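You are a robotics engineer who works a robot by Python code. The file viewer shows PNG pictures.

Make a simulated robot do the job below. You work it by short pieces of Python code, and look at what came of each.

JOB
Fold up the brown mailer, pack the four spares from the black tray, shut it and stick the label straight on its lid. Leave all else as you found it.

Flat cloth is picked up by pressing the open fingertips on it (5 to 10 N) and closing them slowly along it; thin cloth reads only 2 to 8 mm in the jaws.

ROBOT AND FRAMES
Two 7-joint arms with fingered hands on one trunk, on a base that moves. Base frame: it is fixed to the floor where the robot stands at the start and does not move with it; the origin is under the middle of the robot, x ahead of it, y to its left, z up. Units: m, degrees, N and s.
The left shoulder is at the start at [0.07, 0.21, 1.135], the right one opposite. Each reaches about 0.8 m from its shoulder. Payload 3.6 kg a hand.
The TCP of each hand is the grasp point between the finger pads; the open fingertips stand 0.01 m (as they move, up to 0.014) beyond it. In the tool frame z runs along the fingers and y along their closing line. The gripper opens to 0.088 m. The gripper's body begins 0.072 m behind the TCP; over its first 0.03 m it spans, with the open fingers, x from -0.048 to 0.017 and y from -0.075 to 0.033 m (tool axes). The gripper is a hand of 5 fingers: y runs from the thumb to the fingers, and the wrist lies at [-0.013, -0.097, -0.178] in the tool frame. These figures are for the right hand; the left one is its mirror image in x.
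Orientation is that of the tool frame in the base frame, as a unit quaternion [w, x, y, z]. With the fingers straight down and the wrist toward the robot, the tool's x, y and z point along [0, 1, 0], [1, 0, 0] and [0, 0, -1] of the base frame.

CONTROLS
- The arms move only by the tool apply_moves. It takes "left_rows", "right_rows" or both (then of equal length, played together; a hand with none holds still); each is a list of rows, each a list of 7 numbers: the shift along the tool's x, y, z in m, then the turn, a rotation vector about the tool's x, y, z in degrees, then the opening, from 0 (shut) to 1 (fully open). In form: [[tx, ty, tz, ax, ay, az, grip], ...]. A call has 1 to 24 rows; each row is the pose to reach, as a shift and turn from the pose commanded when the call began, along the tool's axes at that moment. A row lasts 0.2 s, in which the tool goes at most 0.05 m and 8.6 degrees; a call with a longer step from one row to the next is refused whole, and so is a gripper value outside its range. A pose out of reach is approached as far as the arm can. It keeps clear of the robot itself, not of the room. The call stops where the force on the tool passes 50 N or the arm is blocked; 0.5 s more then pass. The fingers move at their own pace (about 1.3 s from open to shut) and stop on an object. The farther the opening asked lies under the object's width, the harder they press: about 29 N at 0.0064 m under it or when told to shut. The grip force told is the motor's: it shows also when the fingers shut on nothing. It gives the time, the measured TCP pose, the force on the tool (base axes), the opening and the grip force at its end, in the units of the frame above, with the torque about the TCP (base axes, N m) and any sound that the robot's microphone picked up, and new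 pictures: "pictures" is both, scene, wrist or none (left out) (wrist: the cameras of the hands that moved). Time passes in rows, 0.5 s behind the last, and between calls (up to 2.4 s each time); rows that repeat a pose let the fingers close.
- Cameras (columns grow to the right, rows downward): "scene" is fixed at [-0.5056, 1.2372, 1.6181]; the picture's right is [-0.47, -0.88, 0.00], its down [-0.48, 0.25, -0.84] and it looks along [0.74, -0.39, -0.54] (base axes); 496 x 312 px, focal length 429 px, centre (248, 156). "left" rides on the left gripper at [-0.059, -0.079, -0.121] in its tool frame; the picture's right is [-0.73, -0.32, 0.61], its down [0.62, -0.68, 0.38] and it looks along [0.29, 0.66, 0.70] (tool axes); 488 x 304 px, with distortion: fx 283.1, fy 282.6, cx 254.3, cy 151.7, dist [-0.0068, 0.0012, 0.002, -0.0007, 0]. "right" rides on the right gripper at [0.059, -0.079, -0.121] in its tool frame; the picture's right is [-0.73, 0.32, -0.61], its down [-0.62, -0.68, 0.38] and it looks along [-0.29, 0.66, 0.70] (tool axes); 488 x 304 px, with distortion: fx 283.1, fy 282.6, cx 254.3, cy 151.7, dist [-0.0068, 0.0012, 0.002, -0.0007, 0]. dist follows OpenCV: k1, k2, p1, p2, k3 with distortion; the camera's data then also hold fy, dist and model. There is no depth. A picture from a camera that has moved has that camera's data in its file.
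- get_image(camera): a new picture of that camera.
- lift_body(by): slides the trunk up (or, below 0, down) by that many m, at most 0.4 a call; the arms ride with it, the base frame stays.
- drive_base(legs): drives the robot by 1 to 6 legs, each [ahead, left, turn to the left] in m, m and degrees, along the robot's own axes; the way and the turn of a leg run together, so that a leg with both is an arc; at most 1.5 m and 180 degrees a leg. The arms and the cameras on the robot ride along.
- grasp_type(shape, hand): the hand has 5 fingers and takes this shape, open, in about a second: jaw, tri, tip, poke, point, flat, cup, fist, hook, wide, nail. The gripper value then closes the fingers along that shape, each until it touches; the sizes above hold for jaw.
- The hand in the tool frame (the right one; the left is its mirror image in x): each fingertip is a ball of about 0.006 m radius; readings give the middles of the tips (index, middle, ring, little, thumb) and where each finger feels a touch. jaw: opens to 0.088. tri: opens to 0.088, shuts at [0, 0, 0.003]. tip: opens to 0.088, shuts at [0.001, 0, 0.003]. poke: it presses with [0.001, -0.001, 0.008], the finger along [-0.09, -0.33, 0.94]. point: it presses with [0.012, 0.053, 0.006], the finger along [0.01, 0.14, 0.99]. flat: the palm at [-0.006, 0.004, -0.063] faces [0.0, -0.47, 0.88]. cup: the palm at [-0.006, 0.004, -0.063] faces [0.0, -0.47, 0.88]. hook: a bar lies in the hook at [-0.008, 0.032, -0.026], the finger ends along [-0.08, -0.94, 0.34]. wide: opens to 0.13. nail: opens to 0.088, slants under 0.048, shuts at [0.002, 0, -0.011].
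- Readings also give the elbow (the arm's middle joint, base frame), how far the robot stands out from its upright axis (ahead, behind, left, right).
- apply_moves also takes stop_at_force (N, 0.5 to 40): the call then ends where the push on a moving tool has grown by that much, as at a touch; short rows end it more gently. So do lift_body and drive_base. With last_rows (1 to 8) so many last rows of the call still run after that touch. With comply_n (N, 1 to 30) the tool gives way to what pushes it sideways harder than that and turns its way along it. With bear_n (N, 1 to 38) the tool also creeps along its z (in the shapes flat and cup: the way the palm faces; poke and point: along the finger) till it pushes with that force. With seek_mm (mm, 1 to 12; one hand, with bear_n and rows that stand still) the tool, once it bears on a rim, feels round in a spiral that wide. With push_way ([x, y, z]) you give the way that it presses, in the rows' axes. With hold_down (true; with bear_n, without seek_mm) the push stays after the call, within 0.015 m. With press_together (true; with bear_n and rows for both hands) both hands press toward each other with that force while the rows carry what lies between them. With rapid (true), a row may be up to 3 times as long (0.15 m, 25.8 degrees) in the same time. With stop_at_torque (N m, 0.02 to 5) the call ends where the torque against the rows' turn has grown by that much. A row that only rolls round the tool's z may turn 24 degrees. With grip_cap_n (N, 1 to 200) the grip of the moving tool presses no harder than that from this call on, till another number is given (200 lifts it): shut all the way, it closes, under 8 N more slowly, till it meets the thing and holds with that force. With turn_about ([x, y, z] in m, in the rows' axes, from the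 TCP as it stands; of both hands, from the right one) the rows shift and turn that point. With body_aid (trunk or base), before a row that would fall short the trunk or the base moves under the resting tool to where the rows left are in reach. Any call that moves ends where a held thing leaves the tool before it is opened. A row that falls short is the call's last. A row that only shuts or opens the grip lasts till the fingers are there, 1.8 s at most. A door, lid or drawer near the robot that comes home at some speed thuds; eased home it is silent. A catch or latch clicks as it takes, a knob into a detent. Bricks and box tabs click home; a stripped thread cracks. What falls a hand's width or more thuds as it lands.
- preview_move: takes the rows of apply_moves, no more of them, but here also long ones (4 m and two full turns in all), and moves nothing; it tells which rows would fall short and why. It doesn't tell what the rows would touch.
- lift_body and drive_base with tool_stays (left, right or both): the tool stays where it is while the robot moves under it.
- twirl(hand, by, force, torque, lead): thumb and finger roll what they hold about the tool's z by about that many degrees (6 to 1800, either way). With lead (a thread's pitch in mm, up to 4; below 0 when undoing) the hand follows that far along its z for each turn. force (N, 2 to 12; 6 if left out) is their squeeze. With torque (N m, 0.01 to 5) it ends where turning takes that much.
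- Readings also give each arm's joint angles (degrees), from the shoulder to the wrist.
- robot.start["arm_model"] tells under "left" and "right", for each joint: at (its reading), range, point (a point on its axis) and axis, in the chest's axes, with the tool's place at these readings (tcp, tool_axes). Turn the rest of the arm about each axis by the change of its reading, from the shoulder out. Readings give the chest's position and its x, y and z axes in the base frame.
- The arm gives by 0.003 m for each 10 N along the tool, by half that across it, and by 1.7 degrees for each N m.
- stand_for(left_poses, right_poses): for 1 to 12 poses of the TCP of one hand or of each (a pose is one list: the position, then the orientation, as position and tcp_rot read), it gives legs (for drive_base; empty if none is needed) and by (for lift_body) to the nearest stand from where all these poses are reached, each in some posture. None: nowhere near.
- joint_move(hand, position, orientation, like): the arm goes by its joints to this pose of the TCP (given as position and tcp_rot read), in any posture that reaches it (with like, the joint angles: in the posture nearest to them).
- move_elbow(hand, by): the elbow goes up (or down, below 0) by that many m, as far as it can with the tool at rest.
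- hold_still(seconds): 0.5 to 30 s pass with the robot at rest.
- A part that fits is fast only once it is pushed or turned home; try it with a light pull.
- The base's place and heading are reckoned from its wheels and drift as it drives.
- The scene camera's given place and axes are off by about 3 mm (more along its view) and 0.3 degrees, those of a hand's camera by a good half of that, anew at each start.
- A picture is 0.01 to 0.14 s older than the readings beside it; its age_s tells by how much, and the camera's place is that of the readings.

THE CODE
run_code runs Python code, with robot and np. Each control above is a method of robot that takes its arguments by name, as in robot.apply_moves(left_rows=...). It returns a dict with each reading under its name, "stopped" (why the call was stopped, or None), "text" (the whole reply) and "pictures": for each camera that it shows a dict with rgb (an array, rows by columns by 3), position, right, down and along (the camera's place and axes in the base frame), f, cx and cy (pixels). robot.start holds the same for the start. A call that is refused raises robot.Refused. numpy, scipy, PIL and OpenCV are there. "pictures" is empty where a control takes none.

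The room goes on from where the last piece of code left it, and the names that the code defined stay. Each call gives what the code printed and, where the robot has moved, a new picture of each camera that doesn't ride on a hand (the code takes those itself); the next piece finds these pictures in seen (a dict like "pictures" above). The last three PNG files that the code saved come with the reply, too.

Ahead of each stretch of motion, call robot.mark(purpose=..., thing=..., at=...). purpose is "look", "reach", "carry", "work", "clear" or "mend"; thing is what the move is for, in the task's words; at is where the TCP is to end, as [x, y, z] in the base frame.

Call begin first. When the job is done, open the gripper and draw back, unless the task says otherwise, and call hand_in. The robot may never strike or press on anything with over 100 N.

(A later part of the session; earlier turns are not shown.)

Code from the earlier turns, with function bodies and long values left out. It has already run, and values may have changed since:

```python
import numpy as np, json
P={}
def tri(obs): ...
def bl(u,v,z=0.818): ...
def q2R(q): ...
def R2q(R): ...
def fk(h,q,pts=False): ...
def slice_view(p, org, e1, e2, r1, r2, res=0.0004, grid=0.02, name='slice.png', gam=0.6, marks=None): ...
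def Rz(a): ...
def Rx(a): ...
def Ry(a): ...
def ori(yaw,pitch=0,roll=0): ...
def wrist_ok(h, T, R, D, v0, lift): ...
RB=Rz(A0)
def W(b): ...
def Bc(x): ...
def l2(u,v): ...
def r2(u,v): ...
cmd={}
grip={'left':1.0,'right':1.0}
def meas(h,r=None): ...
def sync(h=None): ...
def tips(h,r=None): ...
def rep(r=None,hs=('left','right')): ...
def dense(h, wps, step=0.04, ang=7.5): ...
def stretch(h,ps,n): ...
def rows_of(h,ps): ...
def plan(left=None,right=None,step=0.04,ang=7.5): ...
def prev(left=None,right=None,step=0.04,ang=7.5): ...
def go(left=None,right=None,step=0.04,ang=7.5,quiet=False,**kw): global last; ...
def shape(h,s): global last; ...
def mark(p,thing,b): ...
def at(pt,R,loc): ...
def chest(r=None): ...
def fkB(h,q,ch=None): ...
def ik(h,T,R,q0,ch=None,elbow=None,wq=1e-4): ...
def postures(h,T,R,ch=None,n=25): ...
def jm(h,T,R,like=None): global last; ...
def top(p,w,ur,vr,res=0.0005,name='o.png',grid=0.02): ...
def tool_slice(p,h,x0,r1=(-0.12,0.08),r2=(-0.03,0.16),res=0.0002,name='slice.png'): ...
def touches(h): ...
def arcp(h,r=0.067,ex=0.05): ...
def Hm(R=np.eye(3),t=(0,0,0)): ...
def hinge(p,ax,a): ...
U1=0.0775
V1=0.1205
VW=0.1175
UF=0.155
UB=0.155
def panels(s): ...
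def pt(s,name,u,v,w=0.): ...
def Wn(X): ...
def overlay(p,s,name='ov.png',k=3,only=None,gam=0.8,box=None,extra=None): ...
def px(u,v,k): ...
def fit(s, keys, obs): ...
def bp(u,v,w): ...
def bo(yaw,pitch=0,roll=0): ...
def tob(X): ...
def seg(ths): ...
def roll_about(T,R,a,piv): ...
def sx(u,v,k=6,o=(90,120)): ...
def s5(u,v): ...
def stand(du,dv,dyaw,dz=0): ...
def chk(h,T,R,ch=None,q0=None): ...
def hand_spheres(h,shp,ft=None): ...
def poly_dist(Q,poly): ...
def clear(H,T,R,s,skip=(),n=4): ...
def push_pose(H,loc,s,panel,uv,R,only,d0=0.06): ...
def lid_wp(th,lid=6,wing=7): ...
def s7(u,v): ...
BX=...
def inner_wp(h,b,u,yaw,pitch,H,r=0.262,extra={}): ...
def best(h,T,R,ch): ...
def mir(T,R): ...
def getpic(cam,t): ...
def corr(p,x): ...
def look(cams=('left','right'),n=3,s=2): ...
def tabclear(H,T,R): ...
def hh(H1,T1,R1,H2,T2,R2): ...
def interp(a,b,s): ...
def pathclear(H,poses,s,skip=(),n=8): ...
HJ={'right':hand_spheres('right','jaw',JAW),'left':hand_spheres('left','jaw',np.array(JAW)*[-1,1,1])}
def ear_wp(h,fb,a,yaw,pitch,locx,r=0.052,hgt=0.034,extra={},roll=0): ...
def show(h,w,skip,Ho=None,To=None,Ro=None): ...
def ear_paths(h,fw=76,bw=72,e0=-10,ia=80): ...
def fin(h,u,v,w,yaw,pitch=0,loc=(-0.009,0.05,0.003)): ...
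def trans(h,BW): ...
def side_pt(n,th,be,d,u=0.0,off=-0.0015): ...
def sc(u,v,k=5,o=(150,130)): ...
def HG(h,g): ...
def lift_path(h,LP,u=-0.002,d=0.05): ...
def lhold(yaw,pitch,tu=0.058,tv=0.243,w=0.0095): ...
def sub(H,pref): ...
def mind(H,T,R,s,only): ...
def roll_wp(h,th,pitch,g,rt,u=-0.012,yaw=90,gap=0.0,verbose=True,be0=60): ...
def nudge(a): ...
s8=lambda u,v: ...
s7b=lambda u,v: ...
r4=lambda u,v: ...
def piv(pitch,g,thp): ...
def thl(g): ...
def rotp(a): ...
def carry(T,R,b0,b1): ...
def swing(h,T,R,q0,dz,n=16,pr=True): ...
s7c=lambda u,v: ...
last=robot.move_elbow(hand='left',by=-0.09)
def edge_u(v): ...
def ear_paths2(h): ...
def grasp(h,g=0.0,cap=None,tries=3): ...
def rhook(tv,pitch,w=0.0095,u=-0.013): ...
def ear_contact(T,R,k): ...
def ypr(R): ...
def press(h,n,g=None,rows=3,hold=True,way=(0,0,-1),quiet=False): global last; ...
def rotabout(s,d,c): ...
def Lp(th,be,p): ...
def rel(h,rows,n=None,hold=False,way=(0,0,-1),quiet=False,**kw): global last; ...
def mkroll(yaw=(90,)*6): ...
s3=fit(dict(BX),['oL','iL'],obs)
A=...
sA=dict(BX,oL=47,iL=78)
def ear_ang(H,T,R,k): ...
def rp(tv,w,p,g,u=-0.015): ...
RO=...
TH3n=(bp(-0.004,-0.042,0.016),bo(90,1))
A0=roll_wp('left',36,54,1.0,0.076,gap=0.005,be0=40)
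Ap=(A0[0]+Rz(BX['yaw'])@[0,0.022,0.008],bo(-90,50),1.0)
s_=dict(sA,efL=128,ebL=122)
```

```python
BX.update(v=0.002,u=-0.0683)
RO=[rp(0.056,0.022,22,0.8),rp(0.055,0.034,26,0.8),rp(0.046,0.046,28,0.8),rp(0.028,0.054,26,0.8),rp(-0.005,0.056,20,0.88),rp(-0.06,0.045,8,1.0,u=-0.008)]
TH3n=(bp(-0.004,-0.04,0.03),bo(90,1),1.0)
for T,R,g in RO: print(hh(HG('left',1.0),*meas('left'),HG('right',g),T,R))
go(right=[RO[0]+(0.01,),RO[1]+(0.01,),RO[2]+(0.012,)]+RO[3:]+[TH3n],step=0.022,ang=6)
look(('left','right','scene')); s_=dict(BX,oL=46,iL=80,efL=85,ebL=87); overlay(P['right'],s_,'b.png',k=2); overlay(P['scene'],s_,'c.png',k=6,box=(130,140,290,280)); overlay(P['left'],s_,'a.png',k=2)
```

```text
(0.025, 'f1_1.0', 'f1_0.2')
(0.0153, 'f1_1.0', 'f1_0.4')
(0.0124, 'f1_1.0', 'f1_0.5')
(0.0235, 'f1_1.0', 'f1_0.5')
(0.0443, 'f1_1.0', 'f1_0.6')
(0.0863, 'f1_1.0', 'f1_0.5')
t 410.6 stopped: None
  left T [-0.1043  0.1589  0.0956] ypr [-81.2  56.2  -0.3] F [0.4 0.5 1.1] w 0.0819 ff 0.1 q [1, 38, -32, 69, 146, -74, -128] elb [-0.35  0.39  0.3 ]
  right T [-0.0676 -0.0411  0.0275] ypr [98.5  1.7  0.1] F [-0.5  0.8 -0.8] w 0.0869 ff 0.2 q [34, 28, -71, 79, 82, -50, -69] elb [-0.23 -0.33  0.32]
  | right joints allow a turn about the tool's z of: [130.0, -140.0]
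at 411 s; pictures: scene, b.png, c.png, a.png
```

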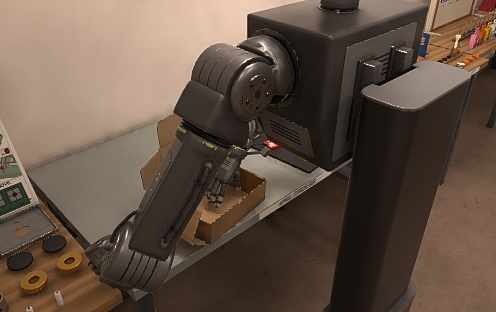

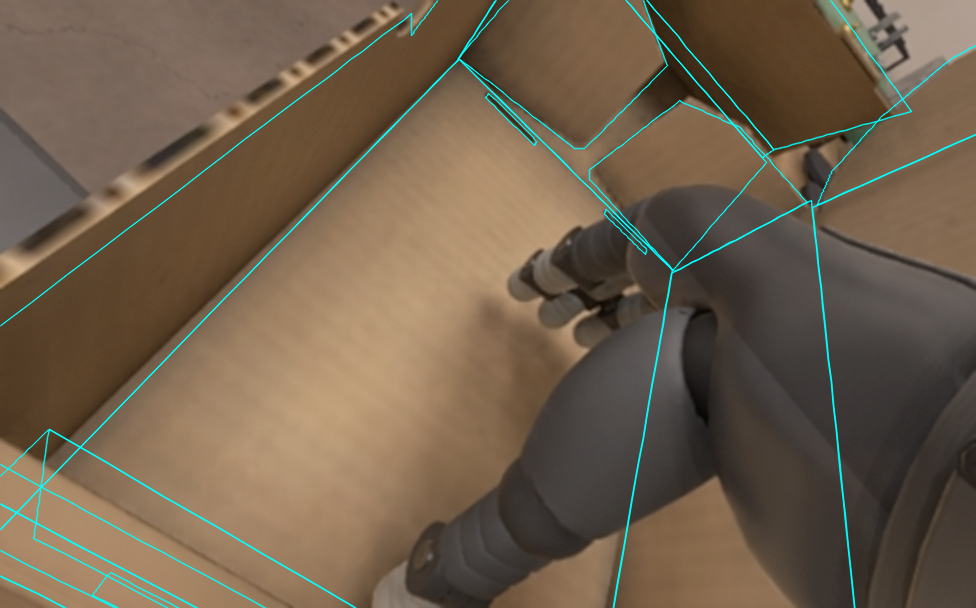

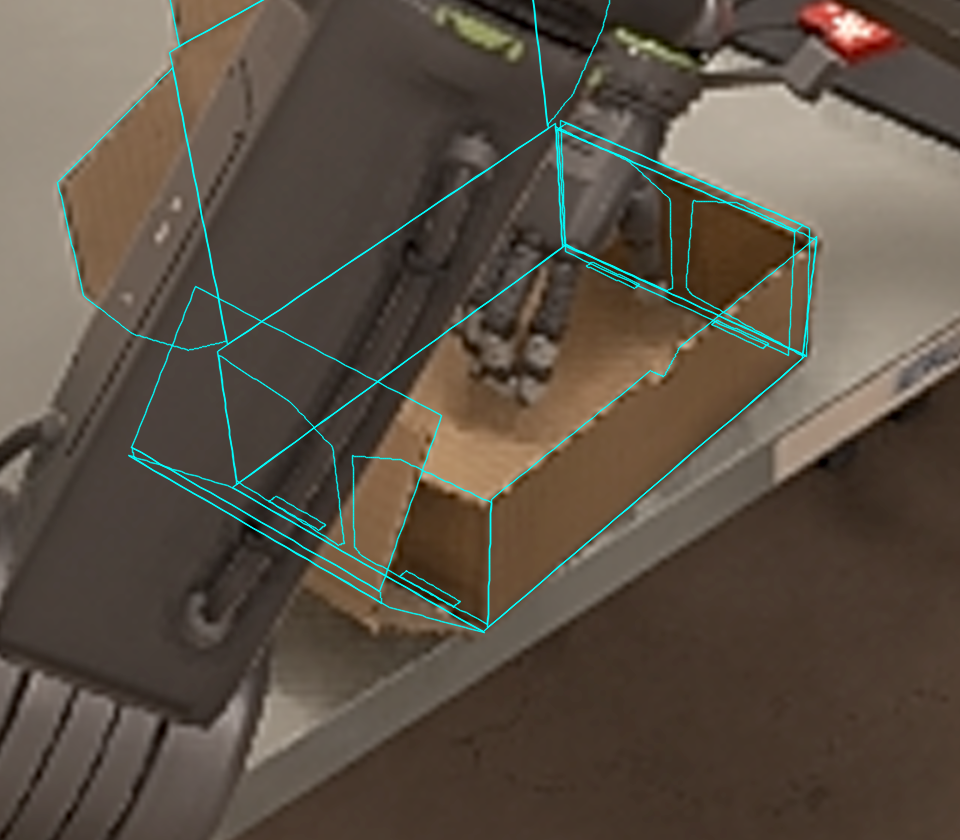

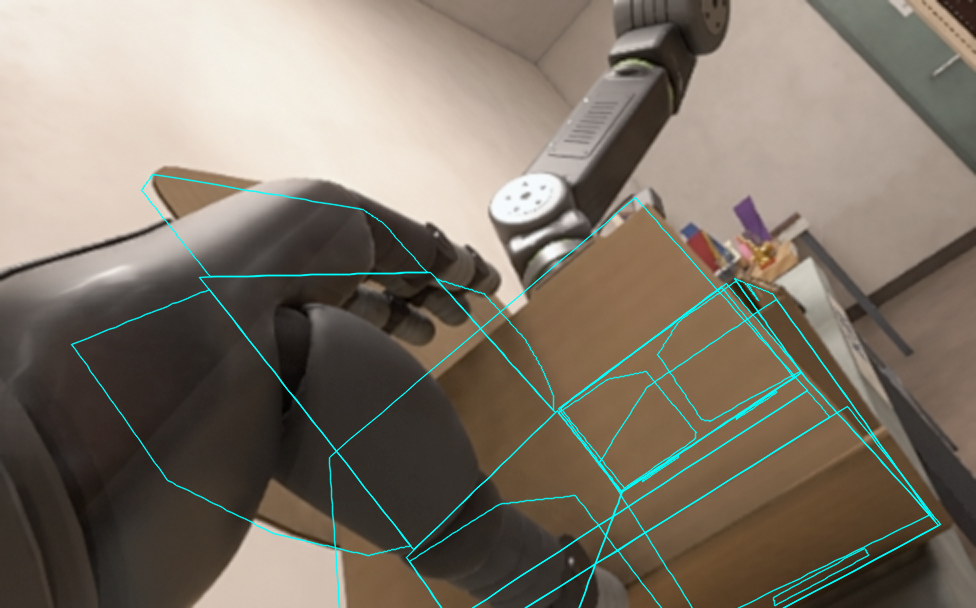

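```python
sync('right')
mark('work','mailer floor (hold down)',bp(-0.004,-0.04,0.012))
go(right=[(bp(-0.004,-0.04,0.0125),bo(90,1),1.0)],step=0.006,quiet=True)
press('right',22,1.0)
look(('left','right','scene'))
overlay(P['scene'],None,'c.png',k=9,box=(140,165,280,260),gam=0.7); overlay(P['right'],None,'b.png',k=3,box=(100,0,488,200),gam=0.7); overlay(P['left'],None,'a.png',k=3,box=(180,60,488,304),gam=0.7)
print('L tips',tob(tips('left')).round(3).tolist())
```

```text
t 413.4 stopped: None
  right T [-0.067  -0.0375  0.0099] ypr [98.5  1.9 -0.5] F [-0.2 -1.2 20.4] w 0.0856 ff 0.1 q [33, 25, -71, 74, 83, -49, -74] elb [-0.23 -0.32  0.31]
  | left_mean force: [-0.05, -0.35, -0.2]
  | right_mean force: [-0.68, -1.41, 12.08]
  | right_still pressing with: 22
  | right_touch: [-, [-0.0065, 0.052, 0.0085], -, -, [0.0014, -0.0522, 0.0054]]
  | right joints allow a turn about the tool's z of: [120.0, -120.0]
L tips [[-0.019, 0.13, 0.136], [-0.004, 0.129, 0.135], [0.01, 0.132, 0.138], [0.023, 0.146, 0.145], [-0.014, 0.186, 0.054]]
at 414 s; pictures: scene, c.png, b.png, a.png
```

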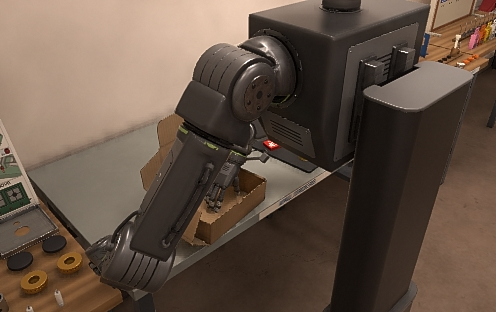

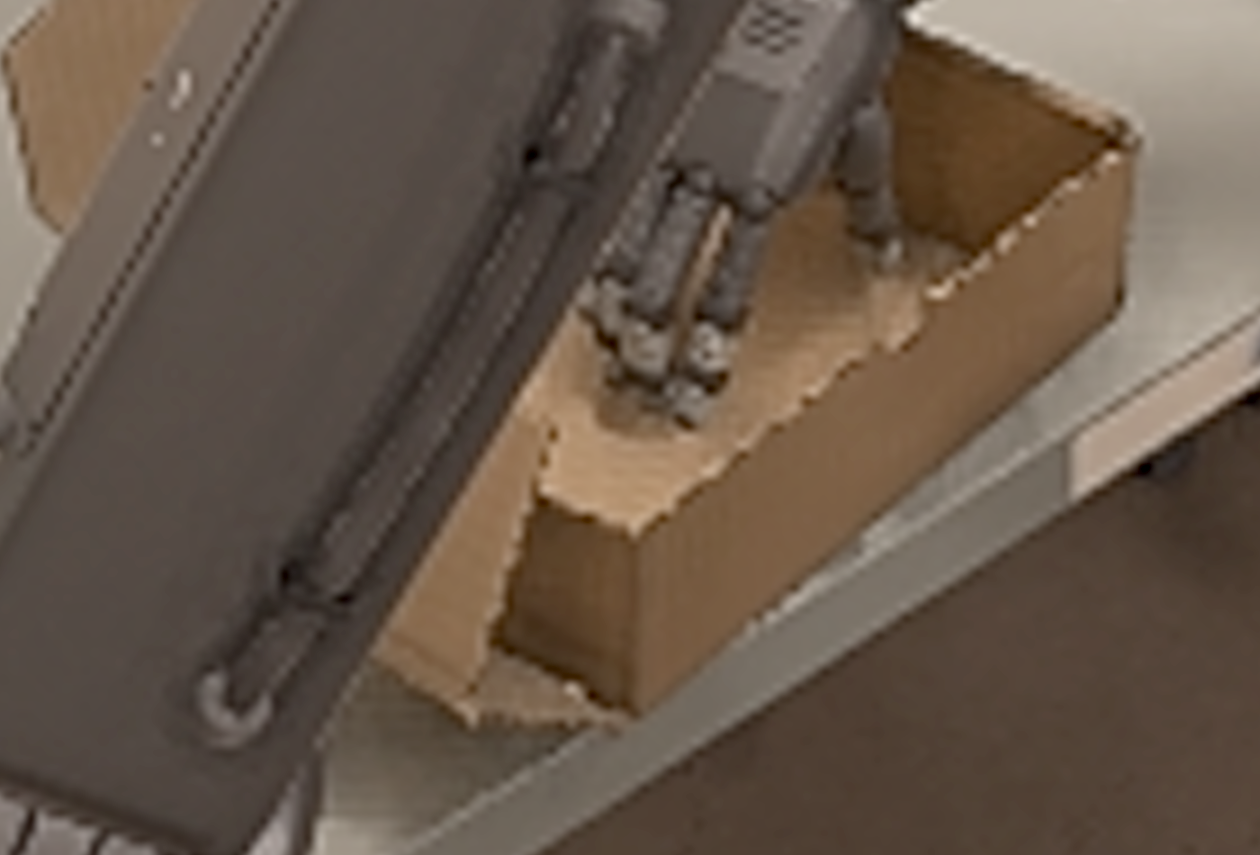

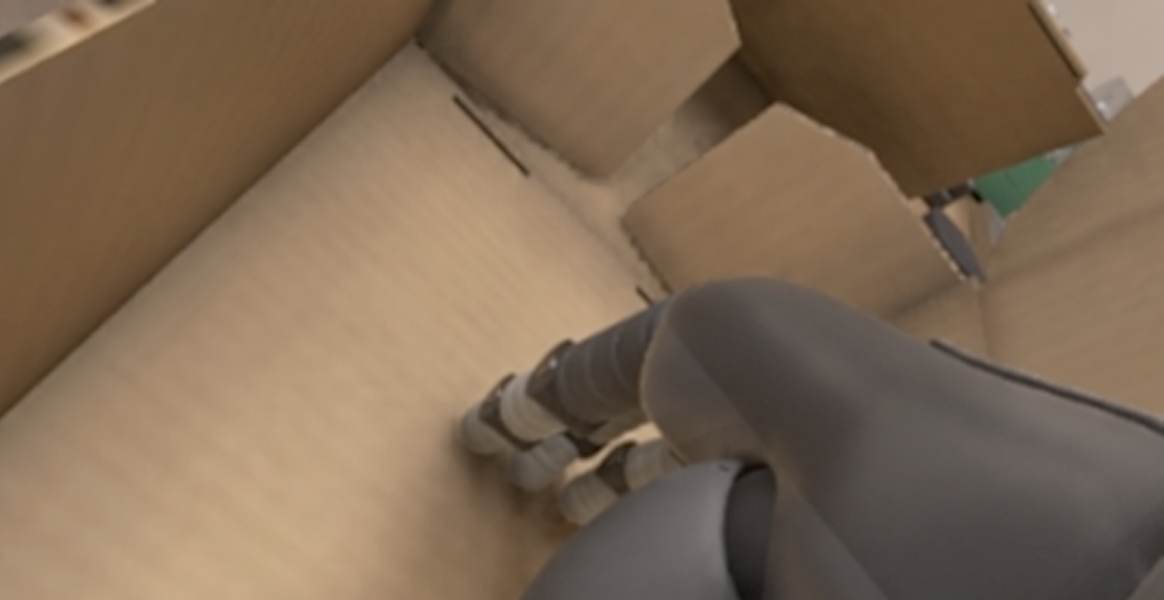

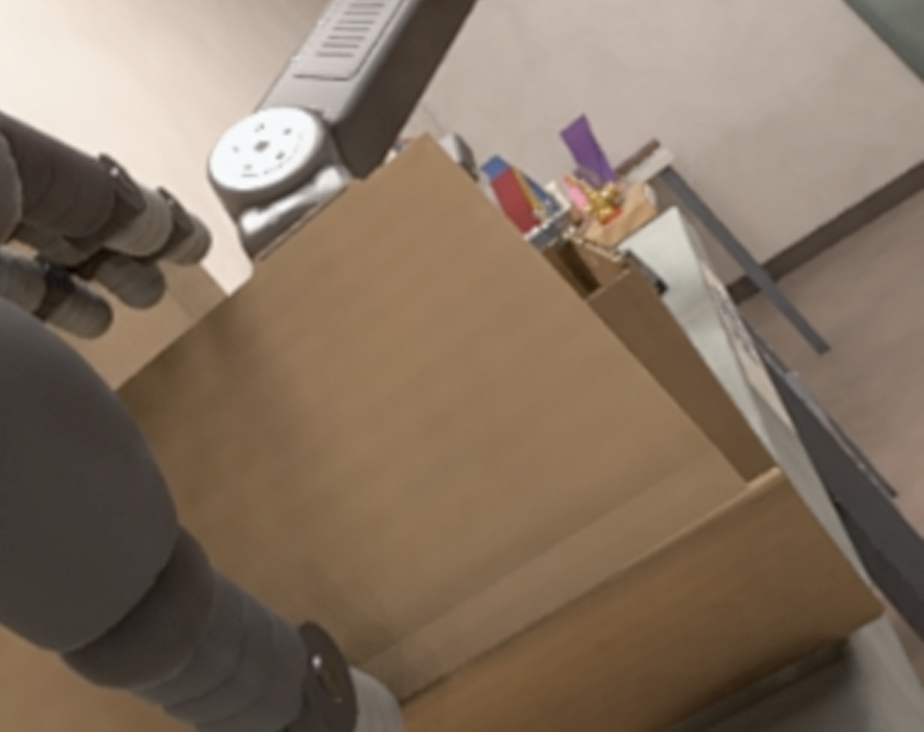

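```python
S_,L_,R_=P['scene'],P['left'],P['right']; o=(140,165); oR_=(100,0); oL_=(180,60)
obs=[(S_,sc(638,530,9,o),'front',(-UF,VW,-0.0015)),(S_,sc(636,718,9,o),'front',(-U1+0.002,VW+0.002,-0.003)),(S_,sc(1130,148,9,o),'front',(-UF,-VW,-0.0015)),(S_,sc(1122,312,9,o),'front',(-U1,-VW,-0.003)),
(S_,sc(472,720,9,o),'oL',(-0.078,0.1985,-0.0015)),(S_,sc(556,428,9,o),'iL',(-0.072,0.2815,-0.0015)),
(L_,sc(778,470,3,oL_),'oL',(-0.078,0.1985,-0.003)),(L_,sc(884,610,3,oL_),'oL',(-0.078,V1,-0.003)),(L_,sc(428,133,3,oL_),'iL',(-0.072,0.2815,-0.003)),(L_,sc(634,266,3,oL_),'front',(-UF,VW,-0.003)),
(R_,sc(416,42,3,oR_),'base',(-U1,VW)),(R_,sc(0,415,3,oR_),'base',(-U1,0.1),(-U1,0.0)),(R_,sc(455,97,3,oR_),'base',(-0.057,0.1147)),(R_,sc(527,174,3,oR_),'base',(-0.025,0.1147)),(R_,sc(638,289,3,oR_),'base',(0.025,0.1147)),
(R_,sc(606,177,3,oR_),'efL',(-0.083,0.191)),(R_,sc(740,45,3,oR_),'efL',(-0.138,0.191)),(R_,sc(624,212,3,oR_),'ebL',(0.083,0.191)),(R_,sc(778,102,3,oR_),'ebL',(0.138,0.191)),(R_,sc(1103,132,3,oR_),'iL',(0.072,0.2815)),(R_,sc(976,283,3,oR_),'back',(UB,VW))]
s2=fit(dict(BX,oL=40,iL=85,efL=85,ebL=85),['u','v','yaw','front','back','oL','iL','efL','ebL'],obs)
overlay(P['right'],s2,'b.png',k=2); overlay(P['left'],s2,'a.png',k=2)
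```

```text
{'u': -0.0701, 'v': 0.003, 'yaw': 8.562, 'front': 85.3504, 'back': 84.6146, 'oL': 42.0996, 'iL': 86.9312, 'efL': 82.6747, 'ebL': 87.9328} res [ 1.5 -0.   1.1  1.9  1.  -1.5  0.   0.9  1.4 -0.7  1.7 -0.8 -2.6  2.6
 -0.6  4.1 -2.3 -0.3 -2.4 -4.1 -5.5 -1.   1.4 -2.4 -0.6 -1.3 -0.5 -2.5
 -1.9 -1.8  0.4 -1.  -0.8 -1.1 -0.9  1.8  0.8 -1.7  0.7 -1.8 -1.7]
at 414 s; pictures: b.png, a.png
```

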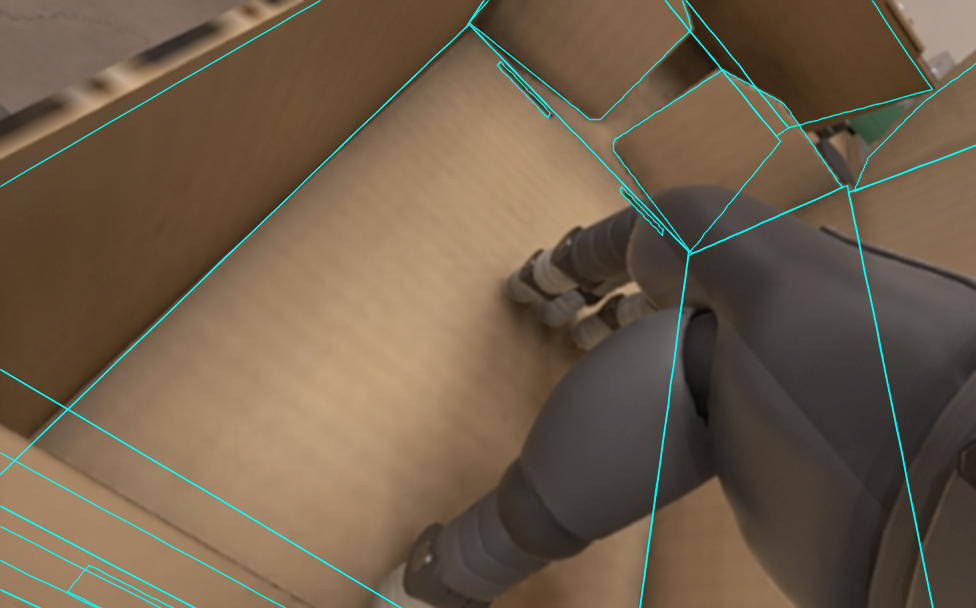

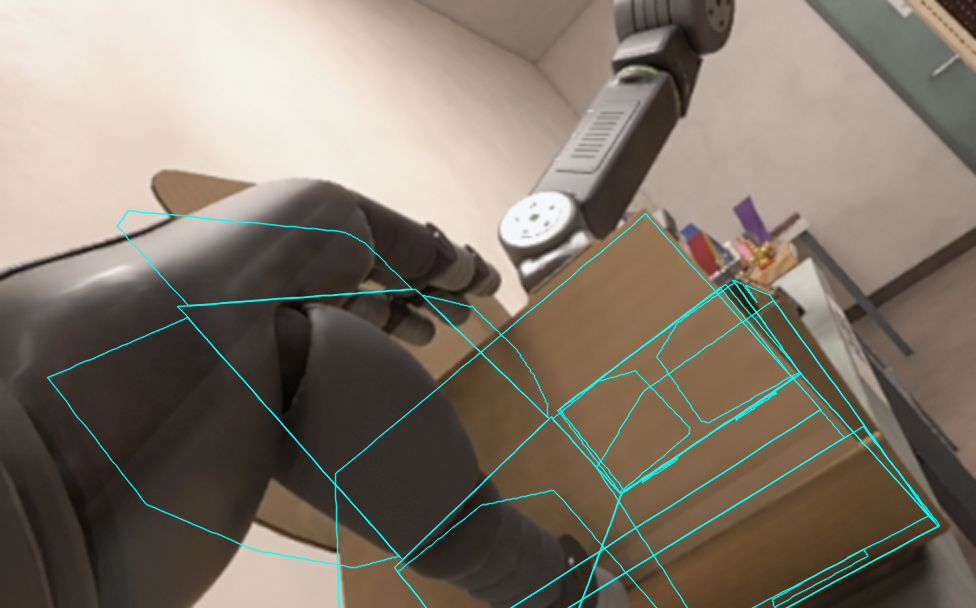

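```python
BX.update(u=-0.0701,v=0.003,yaw=8.56,front=85,back=87,oL=42,iL=87,efL=83,ebL=87)
RW2=[roll_wp('left',42,50,0.9,0.072,gap=0.002)]+[roll_wp('left',*x) for x in [(52,43,0.82,0.070),(62,38,0.80,0.068),(72,34,0.77,0.066),(82,30,0.72,0.065),(89,27,0.66,0.064)]]
TR,RR=meas('right')
for T,R,g in RW2: print(hh(HG('left',g),T,R,HJ['right'],TR,RR),end=' ')
print(mind(HJ['right'],TR,RR,dict(BX,oL=90,iL=95),('iL',)),mind(HJ['right'],TR,RR,dict(BX,oL=90,iL=115),('iL',)))
sync('left')
mark('work','mailer left wall (roll in)',RW2[-1][0])
go(left=RW2,step=0.006,ang=2.5,stop_at_force=12)
print('L tips',tob(tips('left')).round(3).tolist())
look(('left','right','scene')); s_=dict(BX,oL=89,iL=88,efL=90,ebL=90); overlay(P['right'],None,'b.png',k=3,box=(100,0,488,200),gam=0.6); overlay(P['scene'],s_,'c.png',k=6,box=(130,140,290,280)); overlay(P['left'],s_,'a.png',k=2)
```

```text
th 42 p 50 g 0.9 T [-0.012  0.154  0.079] thumb th_1.0 oL 0.073 | beta 103.0 f0_1.0 iL d 0.075 tip [0.113 0.107] tab (0.0361, 'th_1.0')
th 52 p 43 g 0.82 T [-0.012  0.143  0.084] thumb th_1.0 oL 0.071 | beta 102.0 f0_1.0 iL d 0.07 tip [0.096 0.106] tab (0.0458, 'th_1.0')
th 62 p 38 g 0.8 T [-0.012  0.131  0.087] thumb th_1.0 oL 0.069 | beta 99.0 f0_1.0 iL d 0.067 tip [0.08  0.104] tab (0.052, 'th_1.0')
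th 72 p 34 g 0.77 T [-0.012  0.119  0.089] thumb th_1.0 oL 0.067 | beta 94.0 f0_1.0 iL d 0.063 tip [0.065 0.102] tab (0.0563, 'th_1.0')
th 82 p 30 g 0.72 T [-0.012  0.109  0.089] thumb th_1.0 oL 0.066 | beta 89.0 f0_1.0 iL d 0.057 tip [0.049 0.098] tab (0.0595, 'th_1.0')
th 89 p 27 g 0.66 T [-0.012  0.102  0.088] thumb th_1.0 oL 0.065 | beta 88.0 f0_1.0 iL d 0.05 tip [0.038 0.09 ] tab (0.0603, 'th_1.0')
(0.1144, 'f1_1.0', 'f1_0.5') (0.1016, 'f1_1.0', 'f1_0.5') (0.0897, 'f1_1.0', 'f1_0.4') (0.0785, 'f1_1.0', 'f1_0.4') (0.0683, 'f1_1.0', 'f1_0.4') (0.0613, 'f1_1.0', 'f1_0.4') (0.0331, 'iL', 'f1_0.4', [0.006, 0.317, 0.02]) (0.0268, 'iL', 'f1_0.5', [0.006, 0.315, -0.01])
t 417.7 stopped: None
  left T [-0.098   0.1064  0.0924] ypr [-81.7  26.3   0.3] F [-1.6  4.3 10.7] w 0.0791 ff 19.5 q [11, 49, -51, 96, 117, -37, -93] elb [-0.32  0.43  0.34]
  right T [-0.0674 -0.0399  0.01  ] ypr [98.5  2.  -0.7] F [-0.2 -6.  21.9] w 0.0786 ff 0.0 q [33, 26, -71, 74, 83, -49, -74] elb [-0.23 -0.32  0.31]
  | left_touch: [[-0.0054, 0.0411, -0.0012], [0.0096, 0.0408, 0.0022], [0.023, 0.0411, 0.0001], -, [-0.0003, -0.0421, -0.0009]]
  | right_still pressing with: 22
  | right_touch: [-, [-0.0062, 0.0543, 0.0097], -, -, [0.0023, -0.0547, 0.0059]]
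  | left joints allow a turn about the tool's z of: [230.0, -90.0]
L tips [[-0.017, 0.064, 0.109], [-0.003, 0.064, 0.109], [0.011, 0.066, 0.112], [0.023, 0.075, 0.122], [-0.012, 0.148, 0.07]]
at 418 s; pictures: scene, b.png, c.png, a.png
```

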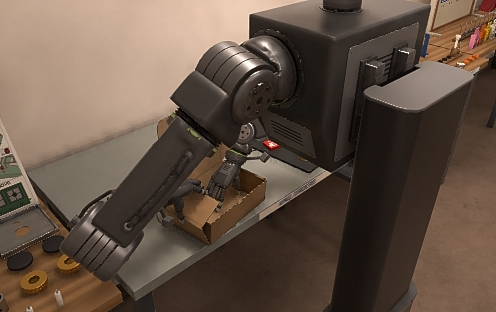

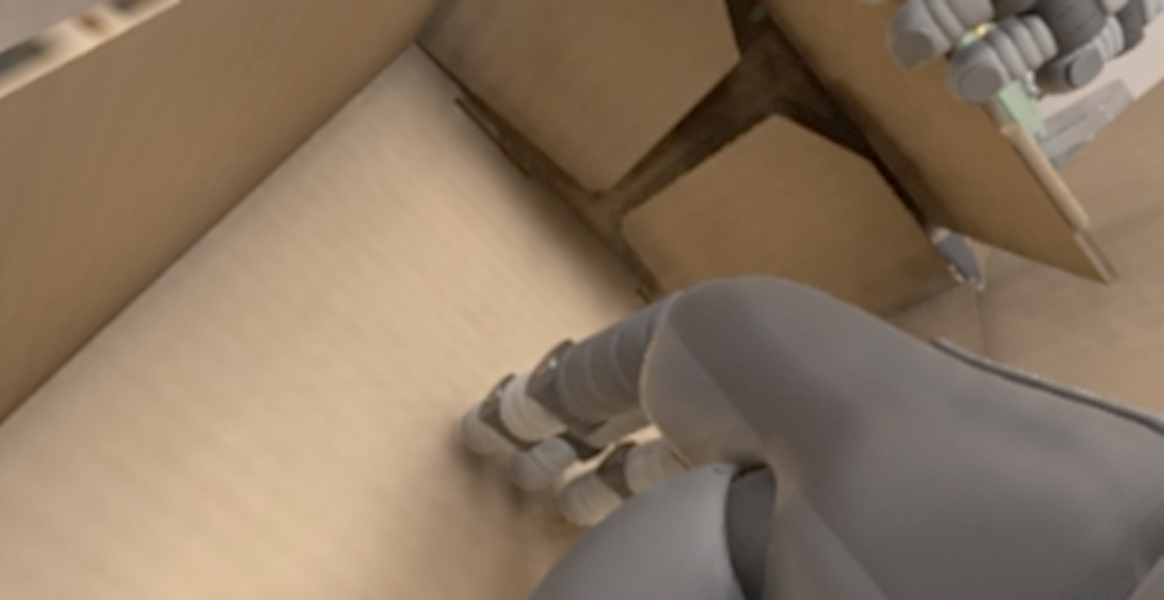

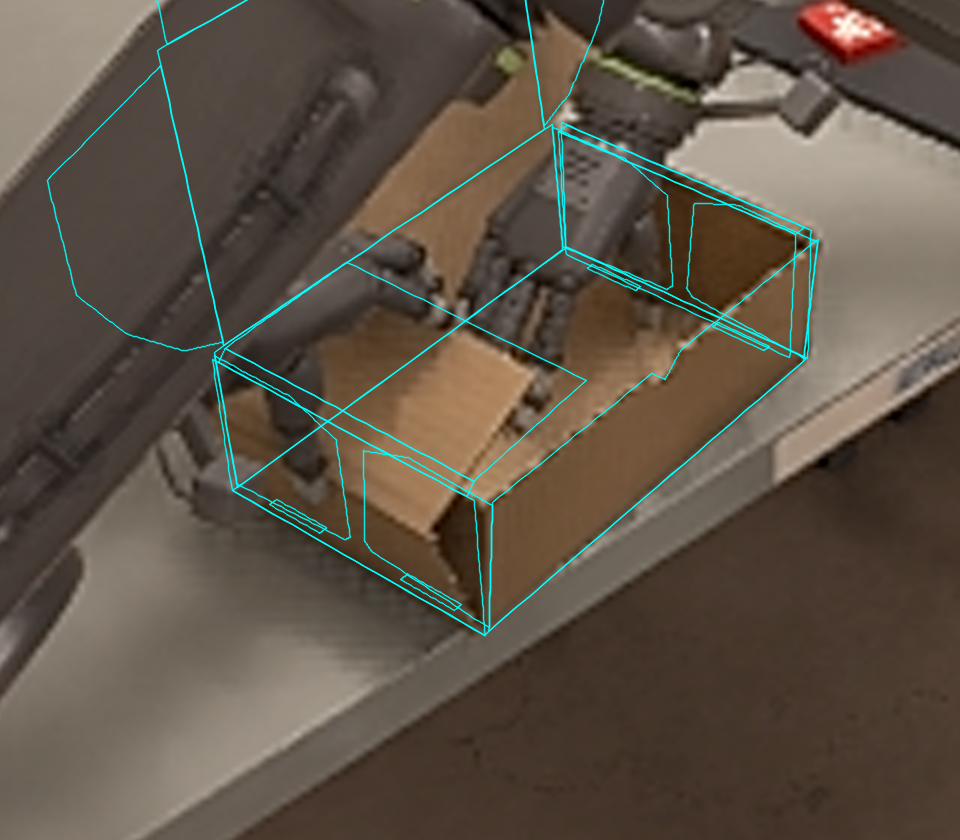

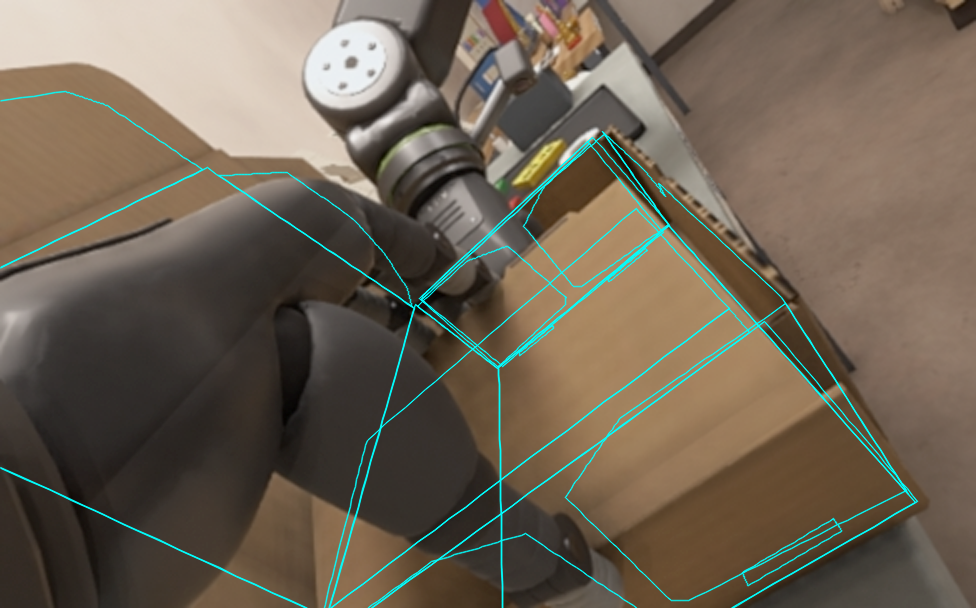

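```python
def pivL(pitch,g,v,w,u=-0.012,yaw=-90):
    R=bo(yaw,pitch); return (at(bp(u,v,w),R,thl(g)),R,g)
T,R=meas('left'); F=np.array(last['left_ft_force'])@RB; cmd['left']=(T-R@((R.T@F)*np.array([0.00015,0.00015,0.0003])),R); grip['left']=0.9
Wm=[pivL(29,1.0,0.151,0.068),pivL(36,1.0,0.151,0.068),pivL(43,1.0,0.151,0.068),pivL(44,0.84,0.15,0.068),pivL(43,0.68,0.149,0.067)]
W6=[roll_wp('left',80,36,0.66,0.065),roll_wp('left',89,28,0.64,0.064)]
mark('mend','mailer left wall (roll in)',Wm[-1][0])
go(left=Wm[:3]+[Wm[3]+(0.004,),Wm[4]+(0.004,)],step=0.006,ang=4)
print('L tips',tob(tips('left')).round(3).tolist())
look(('left','right','scene')); s_=dict(BX,oL=73,iL=80,efL=90,ebL=90); overlay(P['right'],None,'b.png',k=3,box=(100,0,488,200),gam=0.6); overlay(P['scene'],s_,'c.png',k=6,box=(130,140,290,280)); overlay(P['left'],s_,'a.png',k=2)
```

```text
th 80 p 36 g 0.66 T [-0.012  0.116  0.09 ] thumb th_1.0 oL 0.066 | beta 86.0 f0_1.0 iL d 0.051 tip [0.054 0.105] tab (0.0589, 'th_1.0')
th 89 p 28 g 0.64 T [-0.012  0.103  0.088] thumb th_1.0 oL 0.065 | beta 87.0 f0_1.0 iL d 0.048 tip [0.038 0.092] tab (0.0603, 'th_1.0')
t 420.8 stopped: None
  left T [-0.1004  0.1204  0.0934] ypr [-81.5  43.5  -0.1] F [ 0.2  1.3 -0.5] w 0.0633 ff 10.5 q [2, 42, -38, 83, 137, -55, -117] elb [-0.34  0.4   0.31]
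  right T [-0.0659 -0.0391  0.0098] ypr [98.5  1.9 -0.5] F [-0.5 -4.4 21.9] w 0.0786 ff 0.1 q [33, 26, -71, 74, 83, -49, -73] elb [-0.23 -0.32  0.31]
  | left_touch: [-, -, -, -, [0.0003, -0.0402, 0.002]]
  | right_still pressing with: 22
  | right_touch: [-, [-0.0065, 0.0536, 0.0092], -, -, [0.0023, -0.0562, 0.0062]]
  | left joints allow a turn about the tool's z of: [110.0, -100.0]
L tips [[-0.017, 0.092, 0.115], [-0.003, 0.093, 0.115], [0.01, 0.094, 0.117], [0.024, 0.102, 0.127], [-0.012, 0.154, 0.062]]
at 421 s; pictures: scene, b.png, c.png, a.png
```

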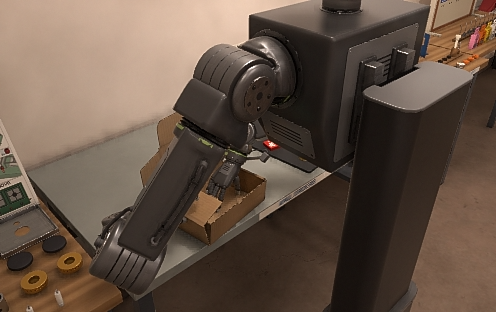

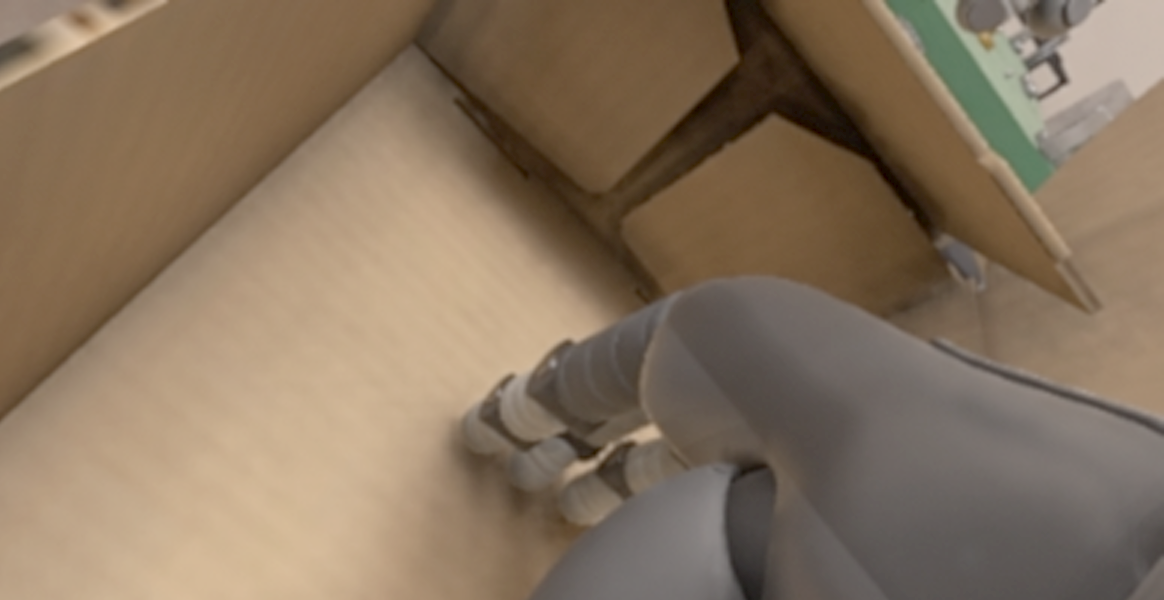

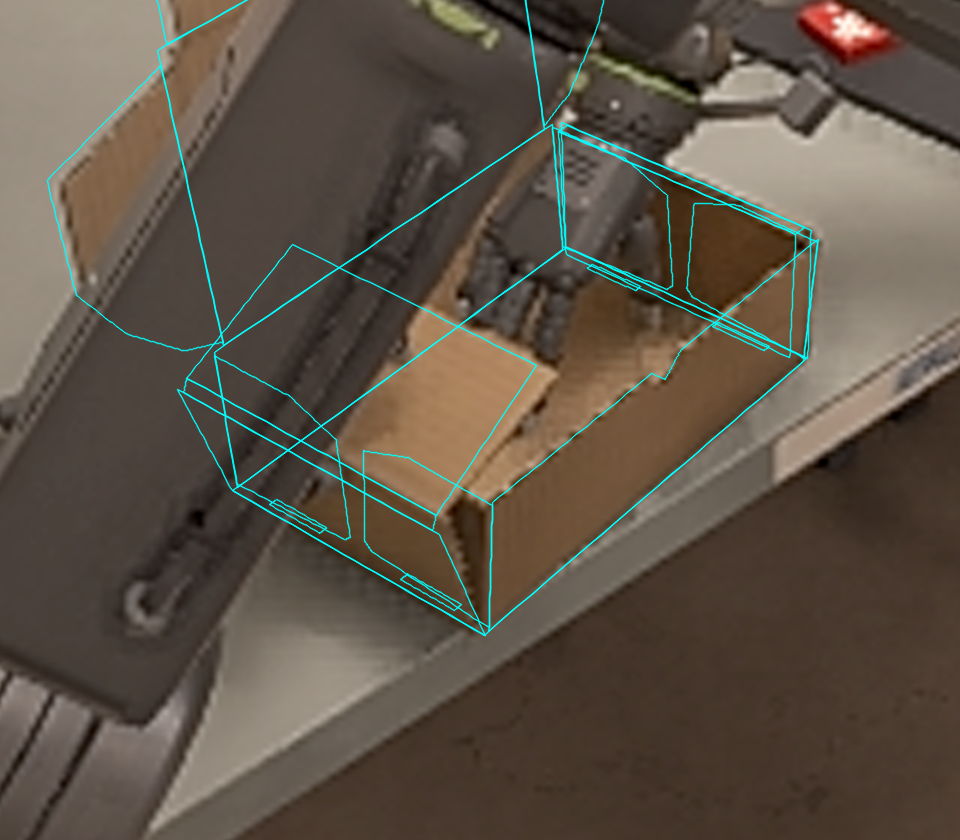

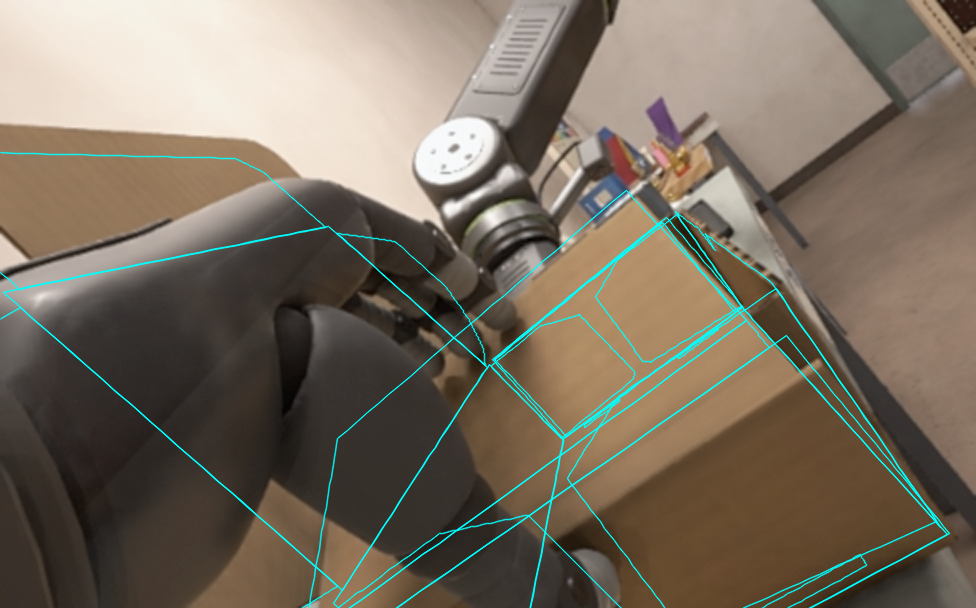

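```python
print(last['left_fingertips'])
def pivX(pitch,g,v,w,ty,u=-0.012,yaw=-90):
    R=bo(yaw,pitch); return (at(bp(u,v,w),R,[0,ty,0.002]),R,g)
ty=last['left_fingertips'][4][1]
sync('left')
W7=[pivX(39,0.68,0.144,0.065,ty),pivX(34,0.68,0.135,0.067,ty),pivX(31,0.68,0.1295,0.068,ty)]
mark('work','mailer left wall (roll in)',W7[-1][0])
go(left=W7,step=0.005,ang=2.5,stop_at_force=10)
print('L tips',tob(tips('left')).round(3).tolist(),last['left_fingertips'])
look(('left','right','scene')); s_=dict(BX,oL=89,iL=85,efL=90,ebL=90); overlay(P['right'],None,'b.png',k=3,box=(100,0,488,200),gam=0.6); overlay(P['scene'],s_,'c.png',k=6,box=(130,140,290,280)); overlay(P['left'],s_,'a.png',k=2)
```

```text
[[-0.0048, 0.036, 0.0041], [0.0093, 0.035, 0.003], [0.0227, 0.0357, 0.0011], [0.0365, 0.0367, -0.0111], [0.0003, -0.0461, 0.0]]
t 422.1 stopped: stopped in row 1 (left hand): the held thing left the tool; the commanded pose is now the measured one
  left T [-0.1     0.1199  0.0931] ypr [-81.6  43.2  -0. ] F [-0.5  1.3  0.1] w 0.0625 ff 0.0 q [2, 42, -38, 83, 137, -55, -117] elb [-0.34  0.41  0.31]
  right T [-0.0661 -0.0389  0.0098] ypr [98.5  1.9 -0.5] F [-0.9 -3.8 22.3] w 0.0786 ff 0.0 q [33, 26, -71, 74, 83, -49, -73] elb [-0.23 -0.32  0.31]
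  | left_touch: [-, -, -, -, [0.0002, -0.0357, 0.0038]]
  | right_still pressing with: 22
  | right_touch: [-, [-0.0074, 0.0542, 0.0081], -, -, [0.0027, -0.0557, 0.0064]]
  | left joints allow a turn about the tool's z of: [110.0, -100.0]
  | stopped in row 1 (left hand): the held thing left the tool; the commanded pose is now the measured one
L tips [[-0.017, 0.092, 0.114], [-0.003, 0.092, 0.116], [0.01, 0.093, 0.117], [0.024, 0.1, 0.127], [-0.012, 0.149, 0.063]] [[-0.0051, 0.0349, 0.0046], [0.0096, 0.036, 0.003], [0.0227, 0.0357, 0.0011], [0.0362, 0.0378, -0.011], [0.0002, -0.0411, 0.0021]]
at 422 s; pictures: scene, b.png, c.png, a.png
```

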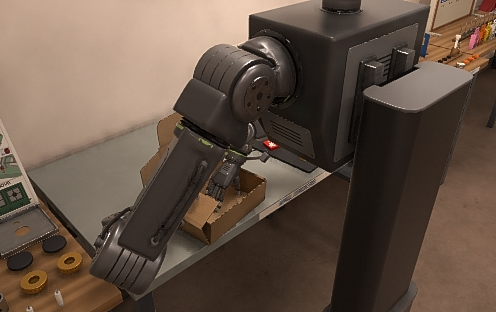

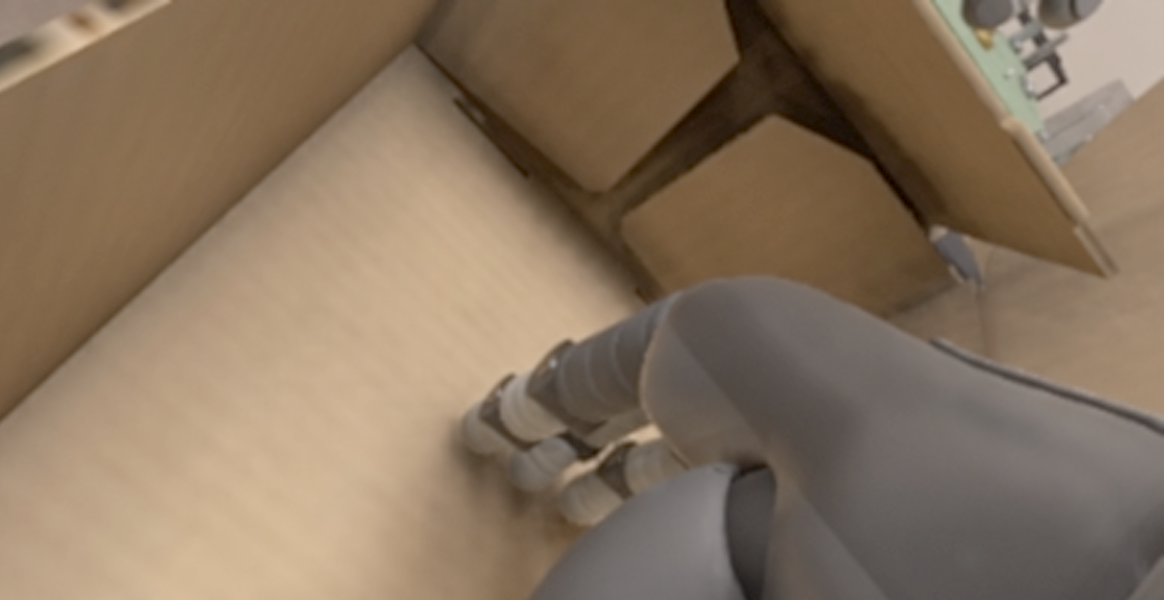

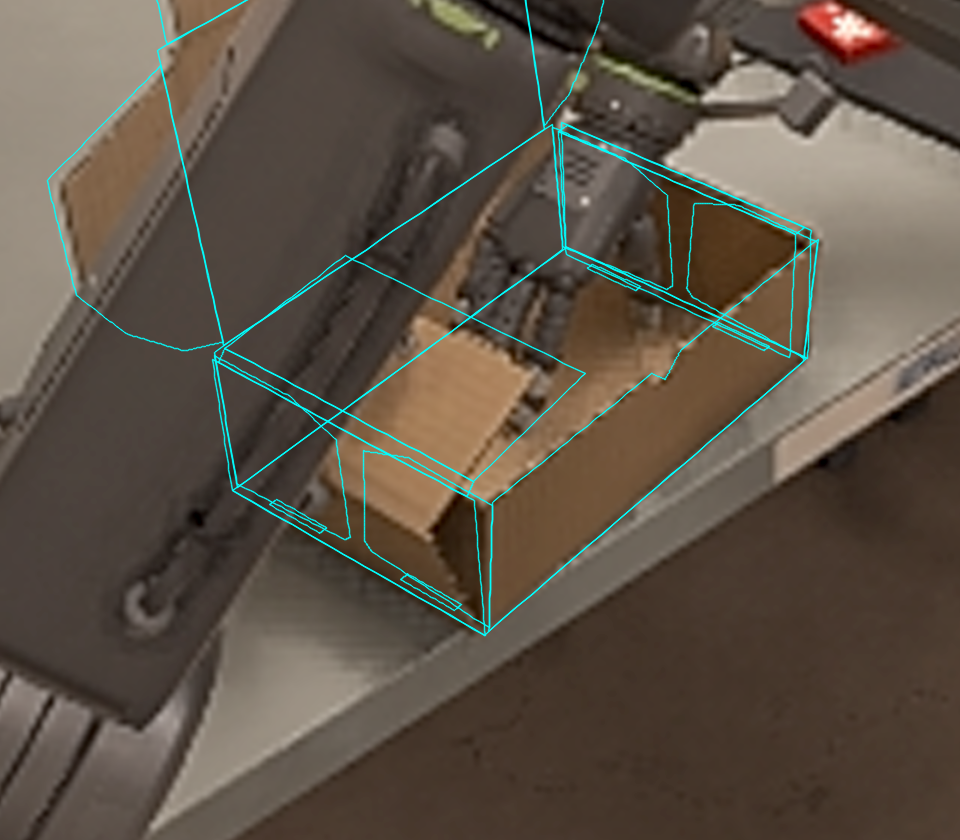

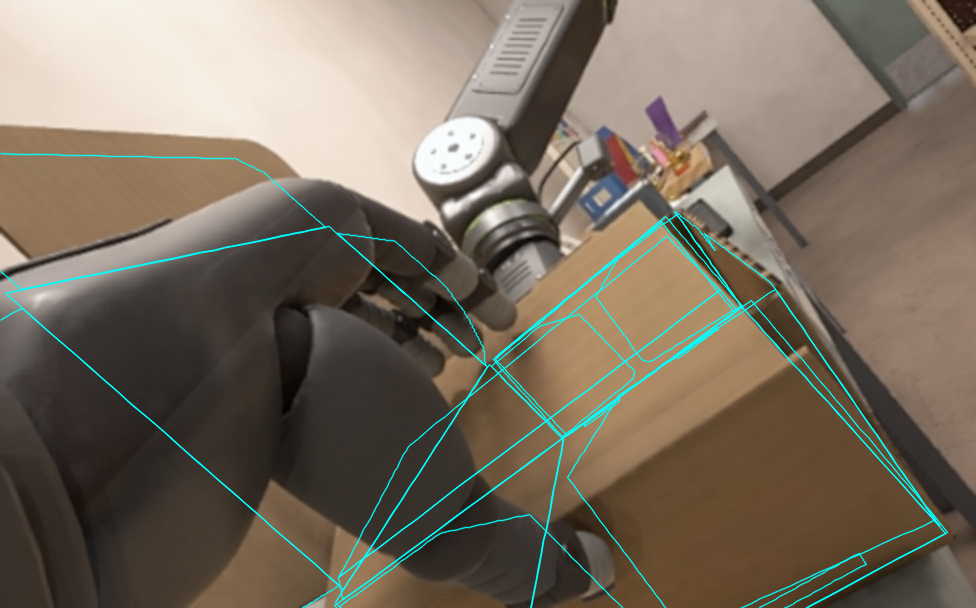

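```python
ty=-0.0405; sync('left'); grip['left']=0.68
W7=[pivX(39,0.68,0.142,0.065,ty),pivX(35,0.68,0.135,0.067,ty),pivX(32,0.68,0.1295,0.068,ty)]
go(left=W7,step=0.005,ang=2.5,stop_at_force=10)
print('L tips',tob(tips('left')).round(3).tolist(),last['left_fingertips'])
look(('left','right','scene')); s_=dict(BX,oL=89,iL=85,efL=90,ebL=90); overlay(P['right'],None,'b.png',k=3,box=(100,0,488,200),gam=0.6); overlay(P['scene'],s_,'c.png',k=6,box=(130,140,290,280)); overlay(P['left'],s_,'a.png',k=2)
```

```text
t 426.4 stopped: None
  left T [-0.0974  0.0957  0.0915] ypr [-81.2  32.2  -0.2] F [0.4 1.6 1.3] w 0.061 ff 0.0 q [8, 46, -47, 93, 123, -40, -101] elb [-0.33  0.42  0.33]
  right T [-0.0648 -0.0393  0.0101] ypr [98.5  2.  -0.6] F [-1.2 -3.2 22.7] w 0.0787 ff 0.1 q [33, 26, -71, 74, 83, -49, -73] elb [-0.23 -0.32  0.31]
  | left_touch: [-, -, -, -, [-0.0008, -0.0325, 0.0053]]
  | right_still pressing with: 22
  | right_touch: [-, [-0.0064, 0.0519, 0.0094], -, -, [0.0026, -0.0556, 0.007]]
  | left joints allow a turn about the tool's z of: [240.0, -90.0]
L tips [[-0.018, 0.064, 0.106], [-0.003, 0.064, 0.108], [0.01, 0.065, 0.11], [0.023, 0.07, 0.121], [-0.013, 0.126, 0.069]] [[-0.0051, 0.0349, 0.0046], [0.0096, 0.036, 0.003], [0.0227, 0.0357, 0.0011], [0.0362, 0.038, -0.0114], [0.0004, -0.0373, 0.0026]]
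at 427 s; pictures: scene, b.png, c.png, a.png
```

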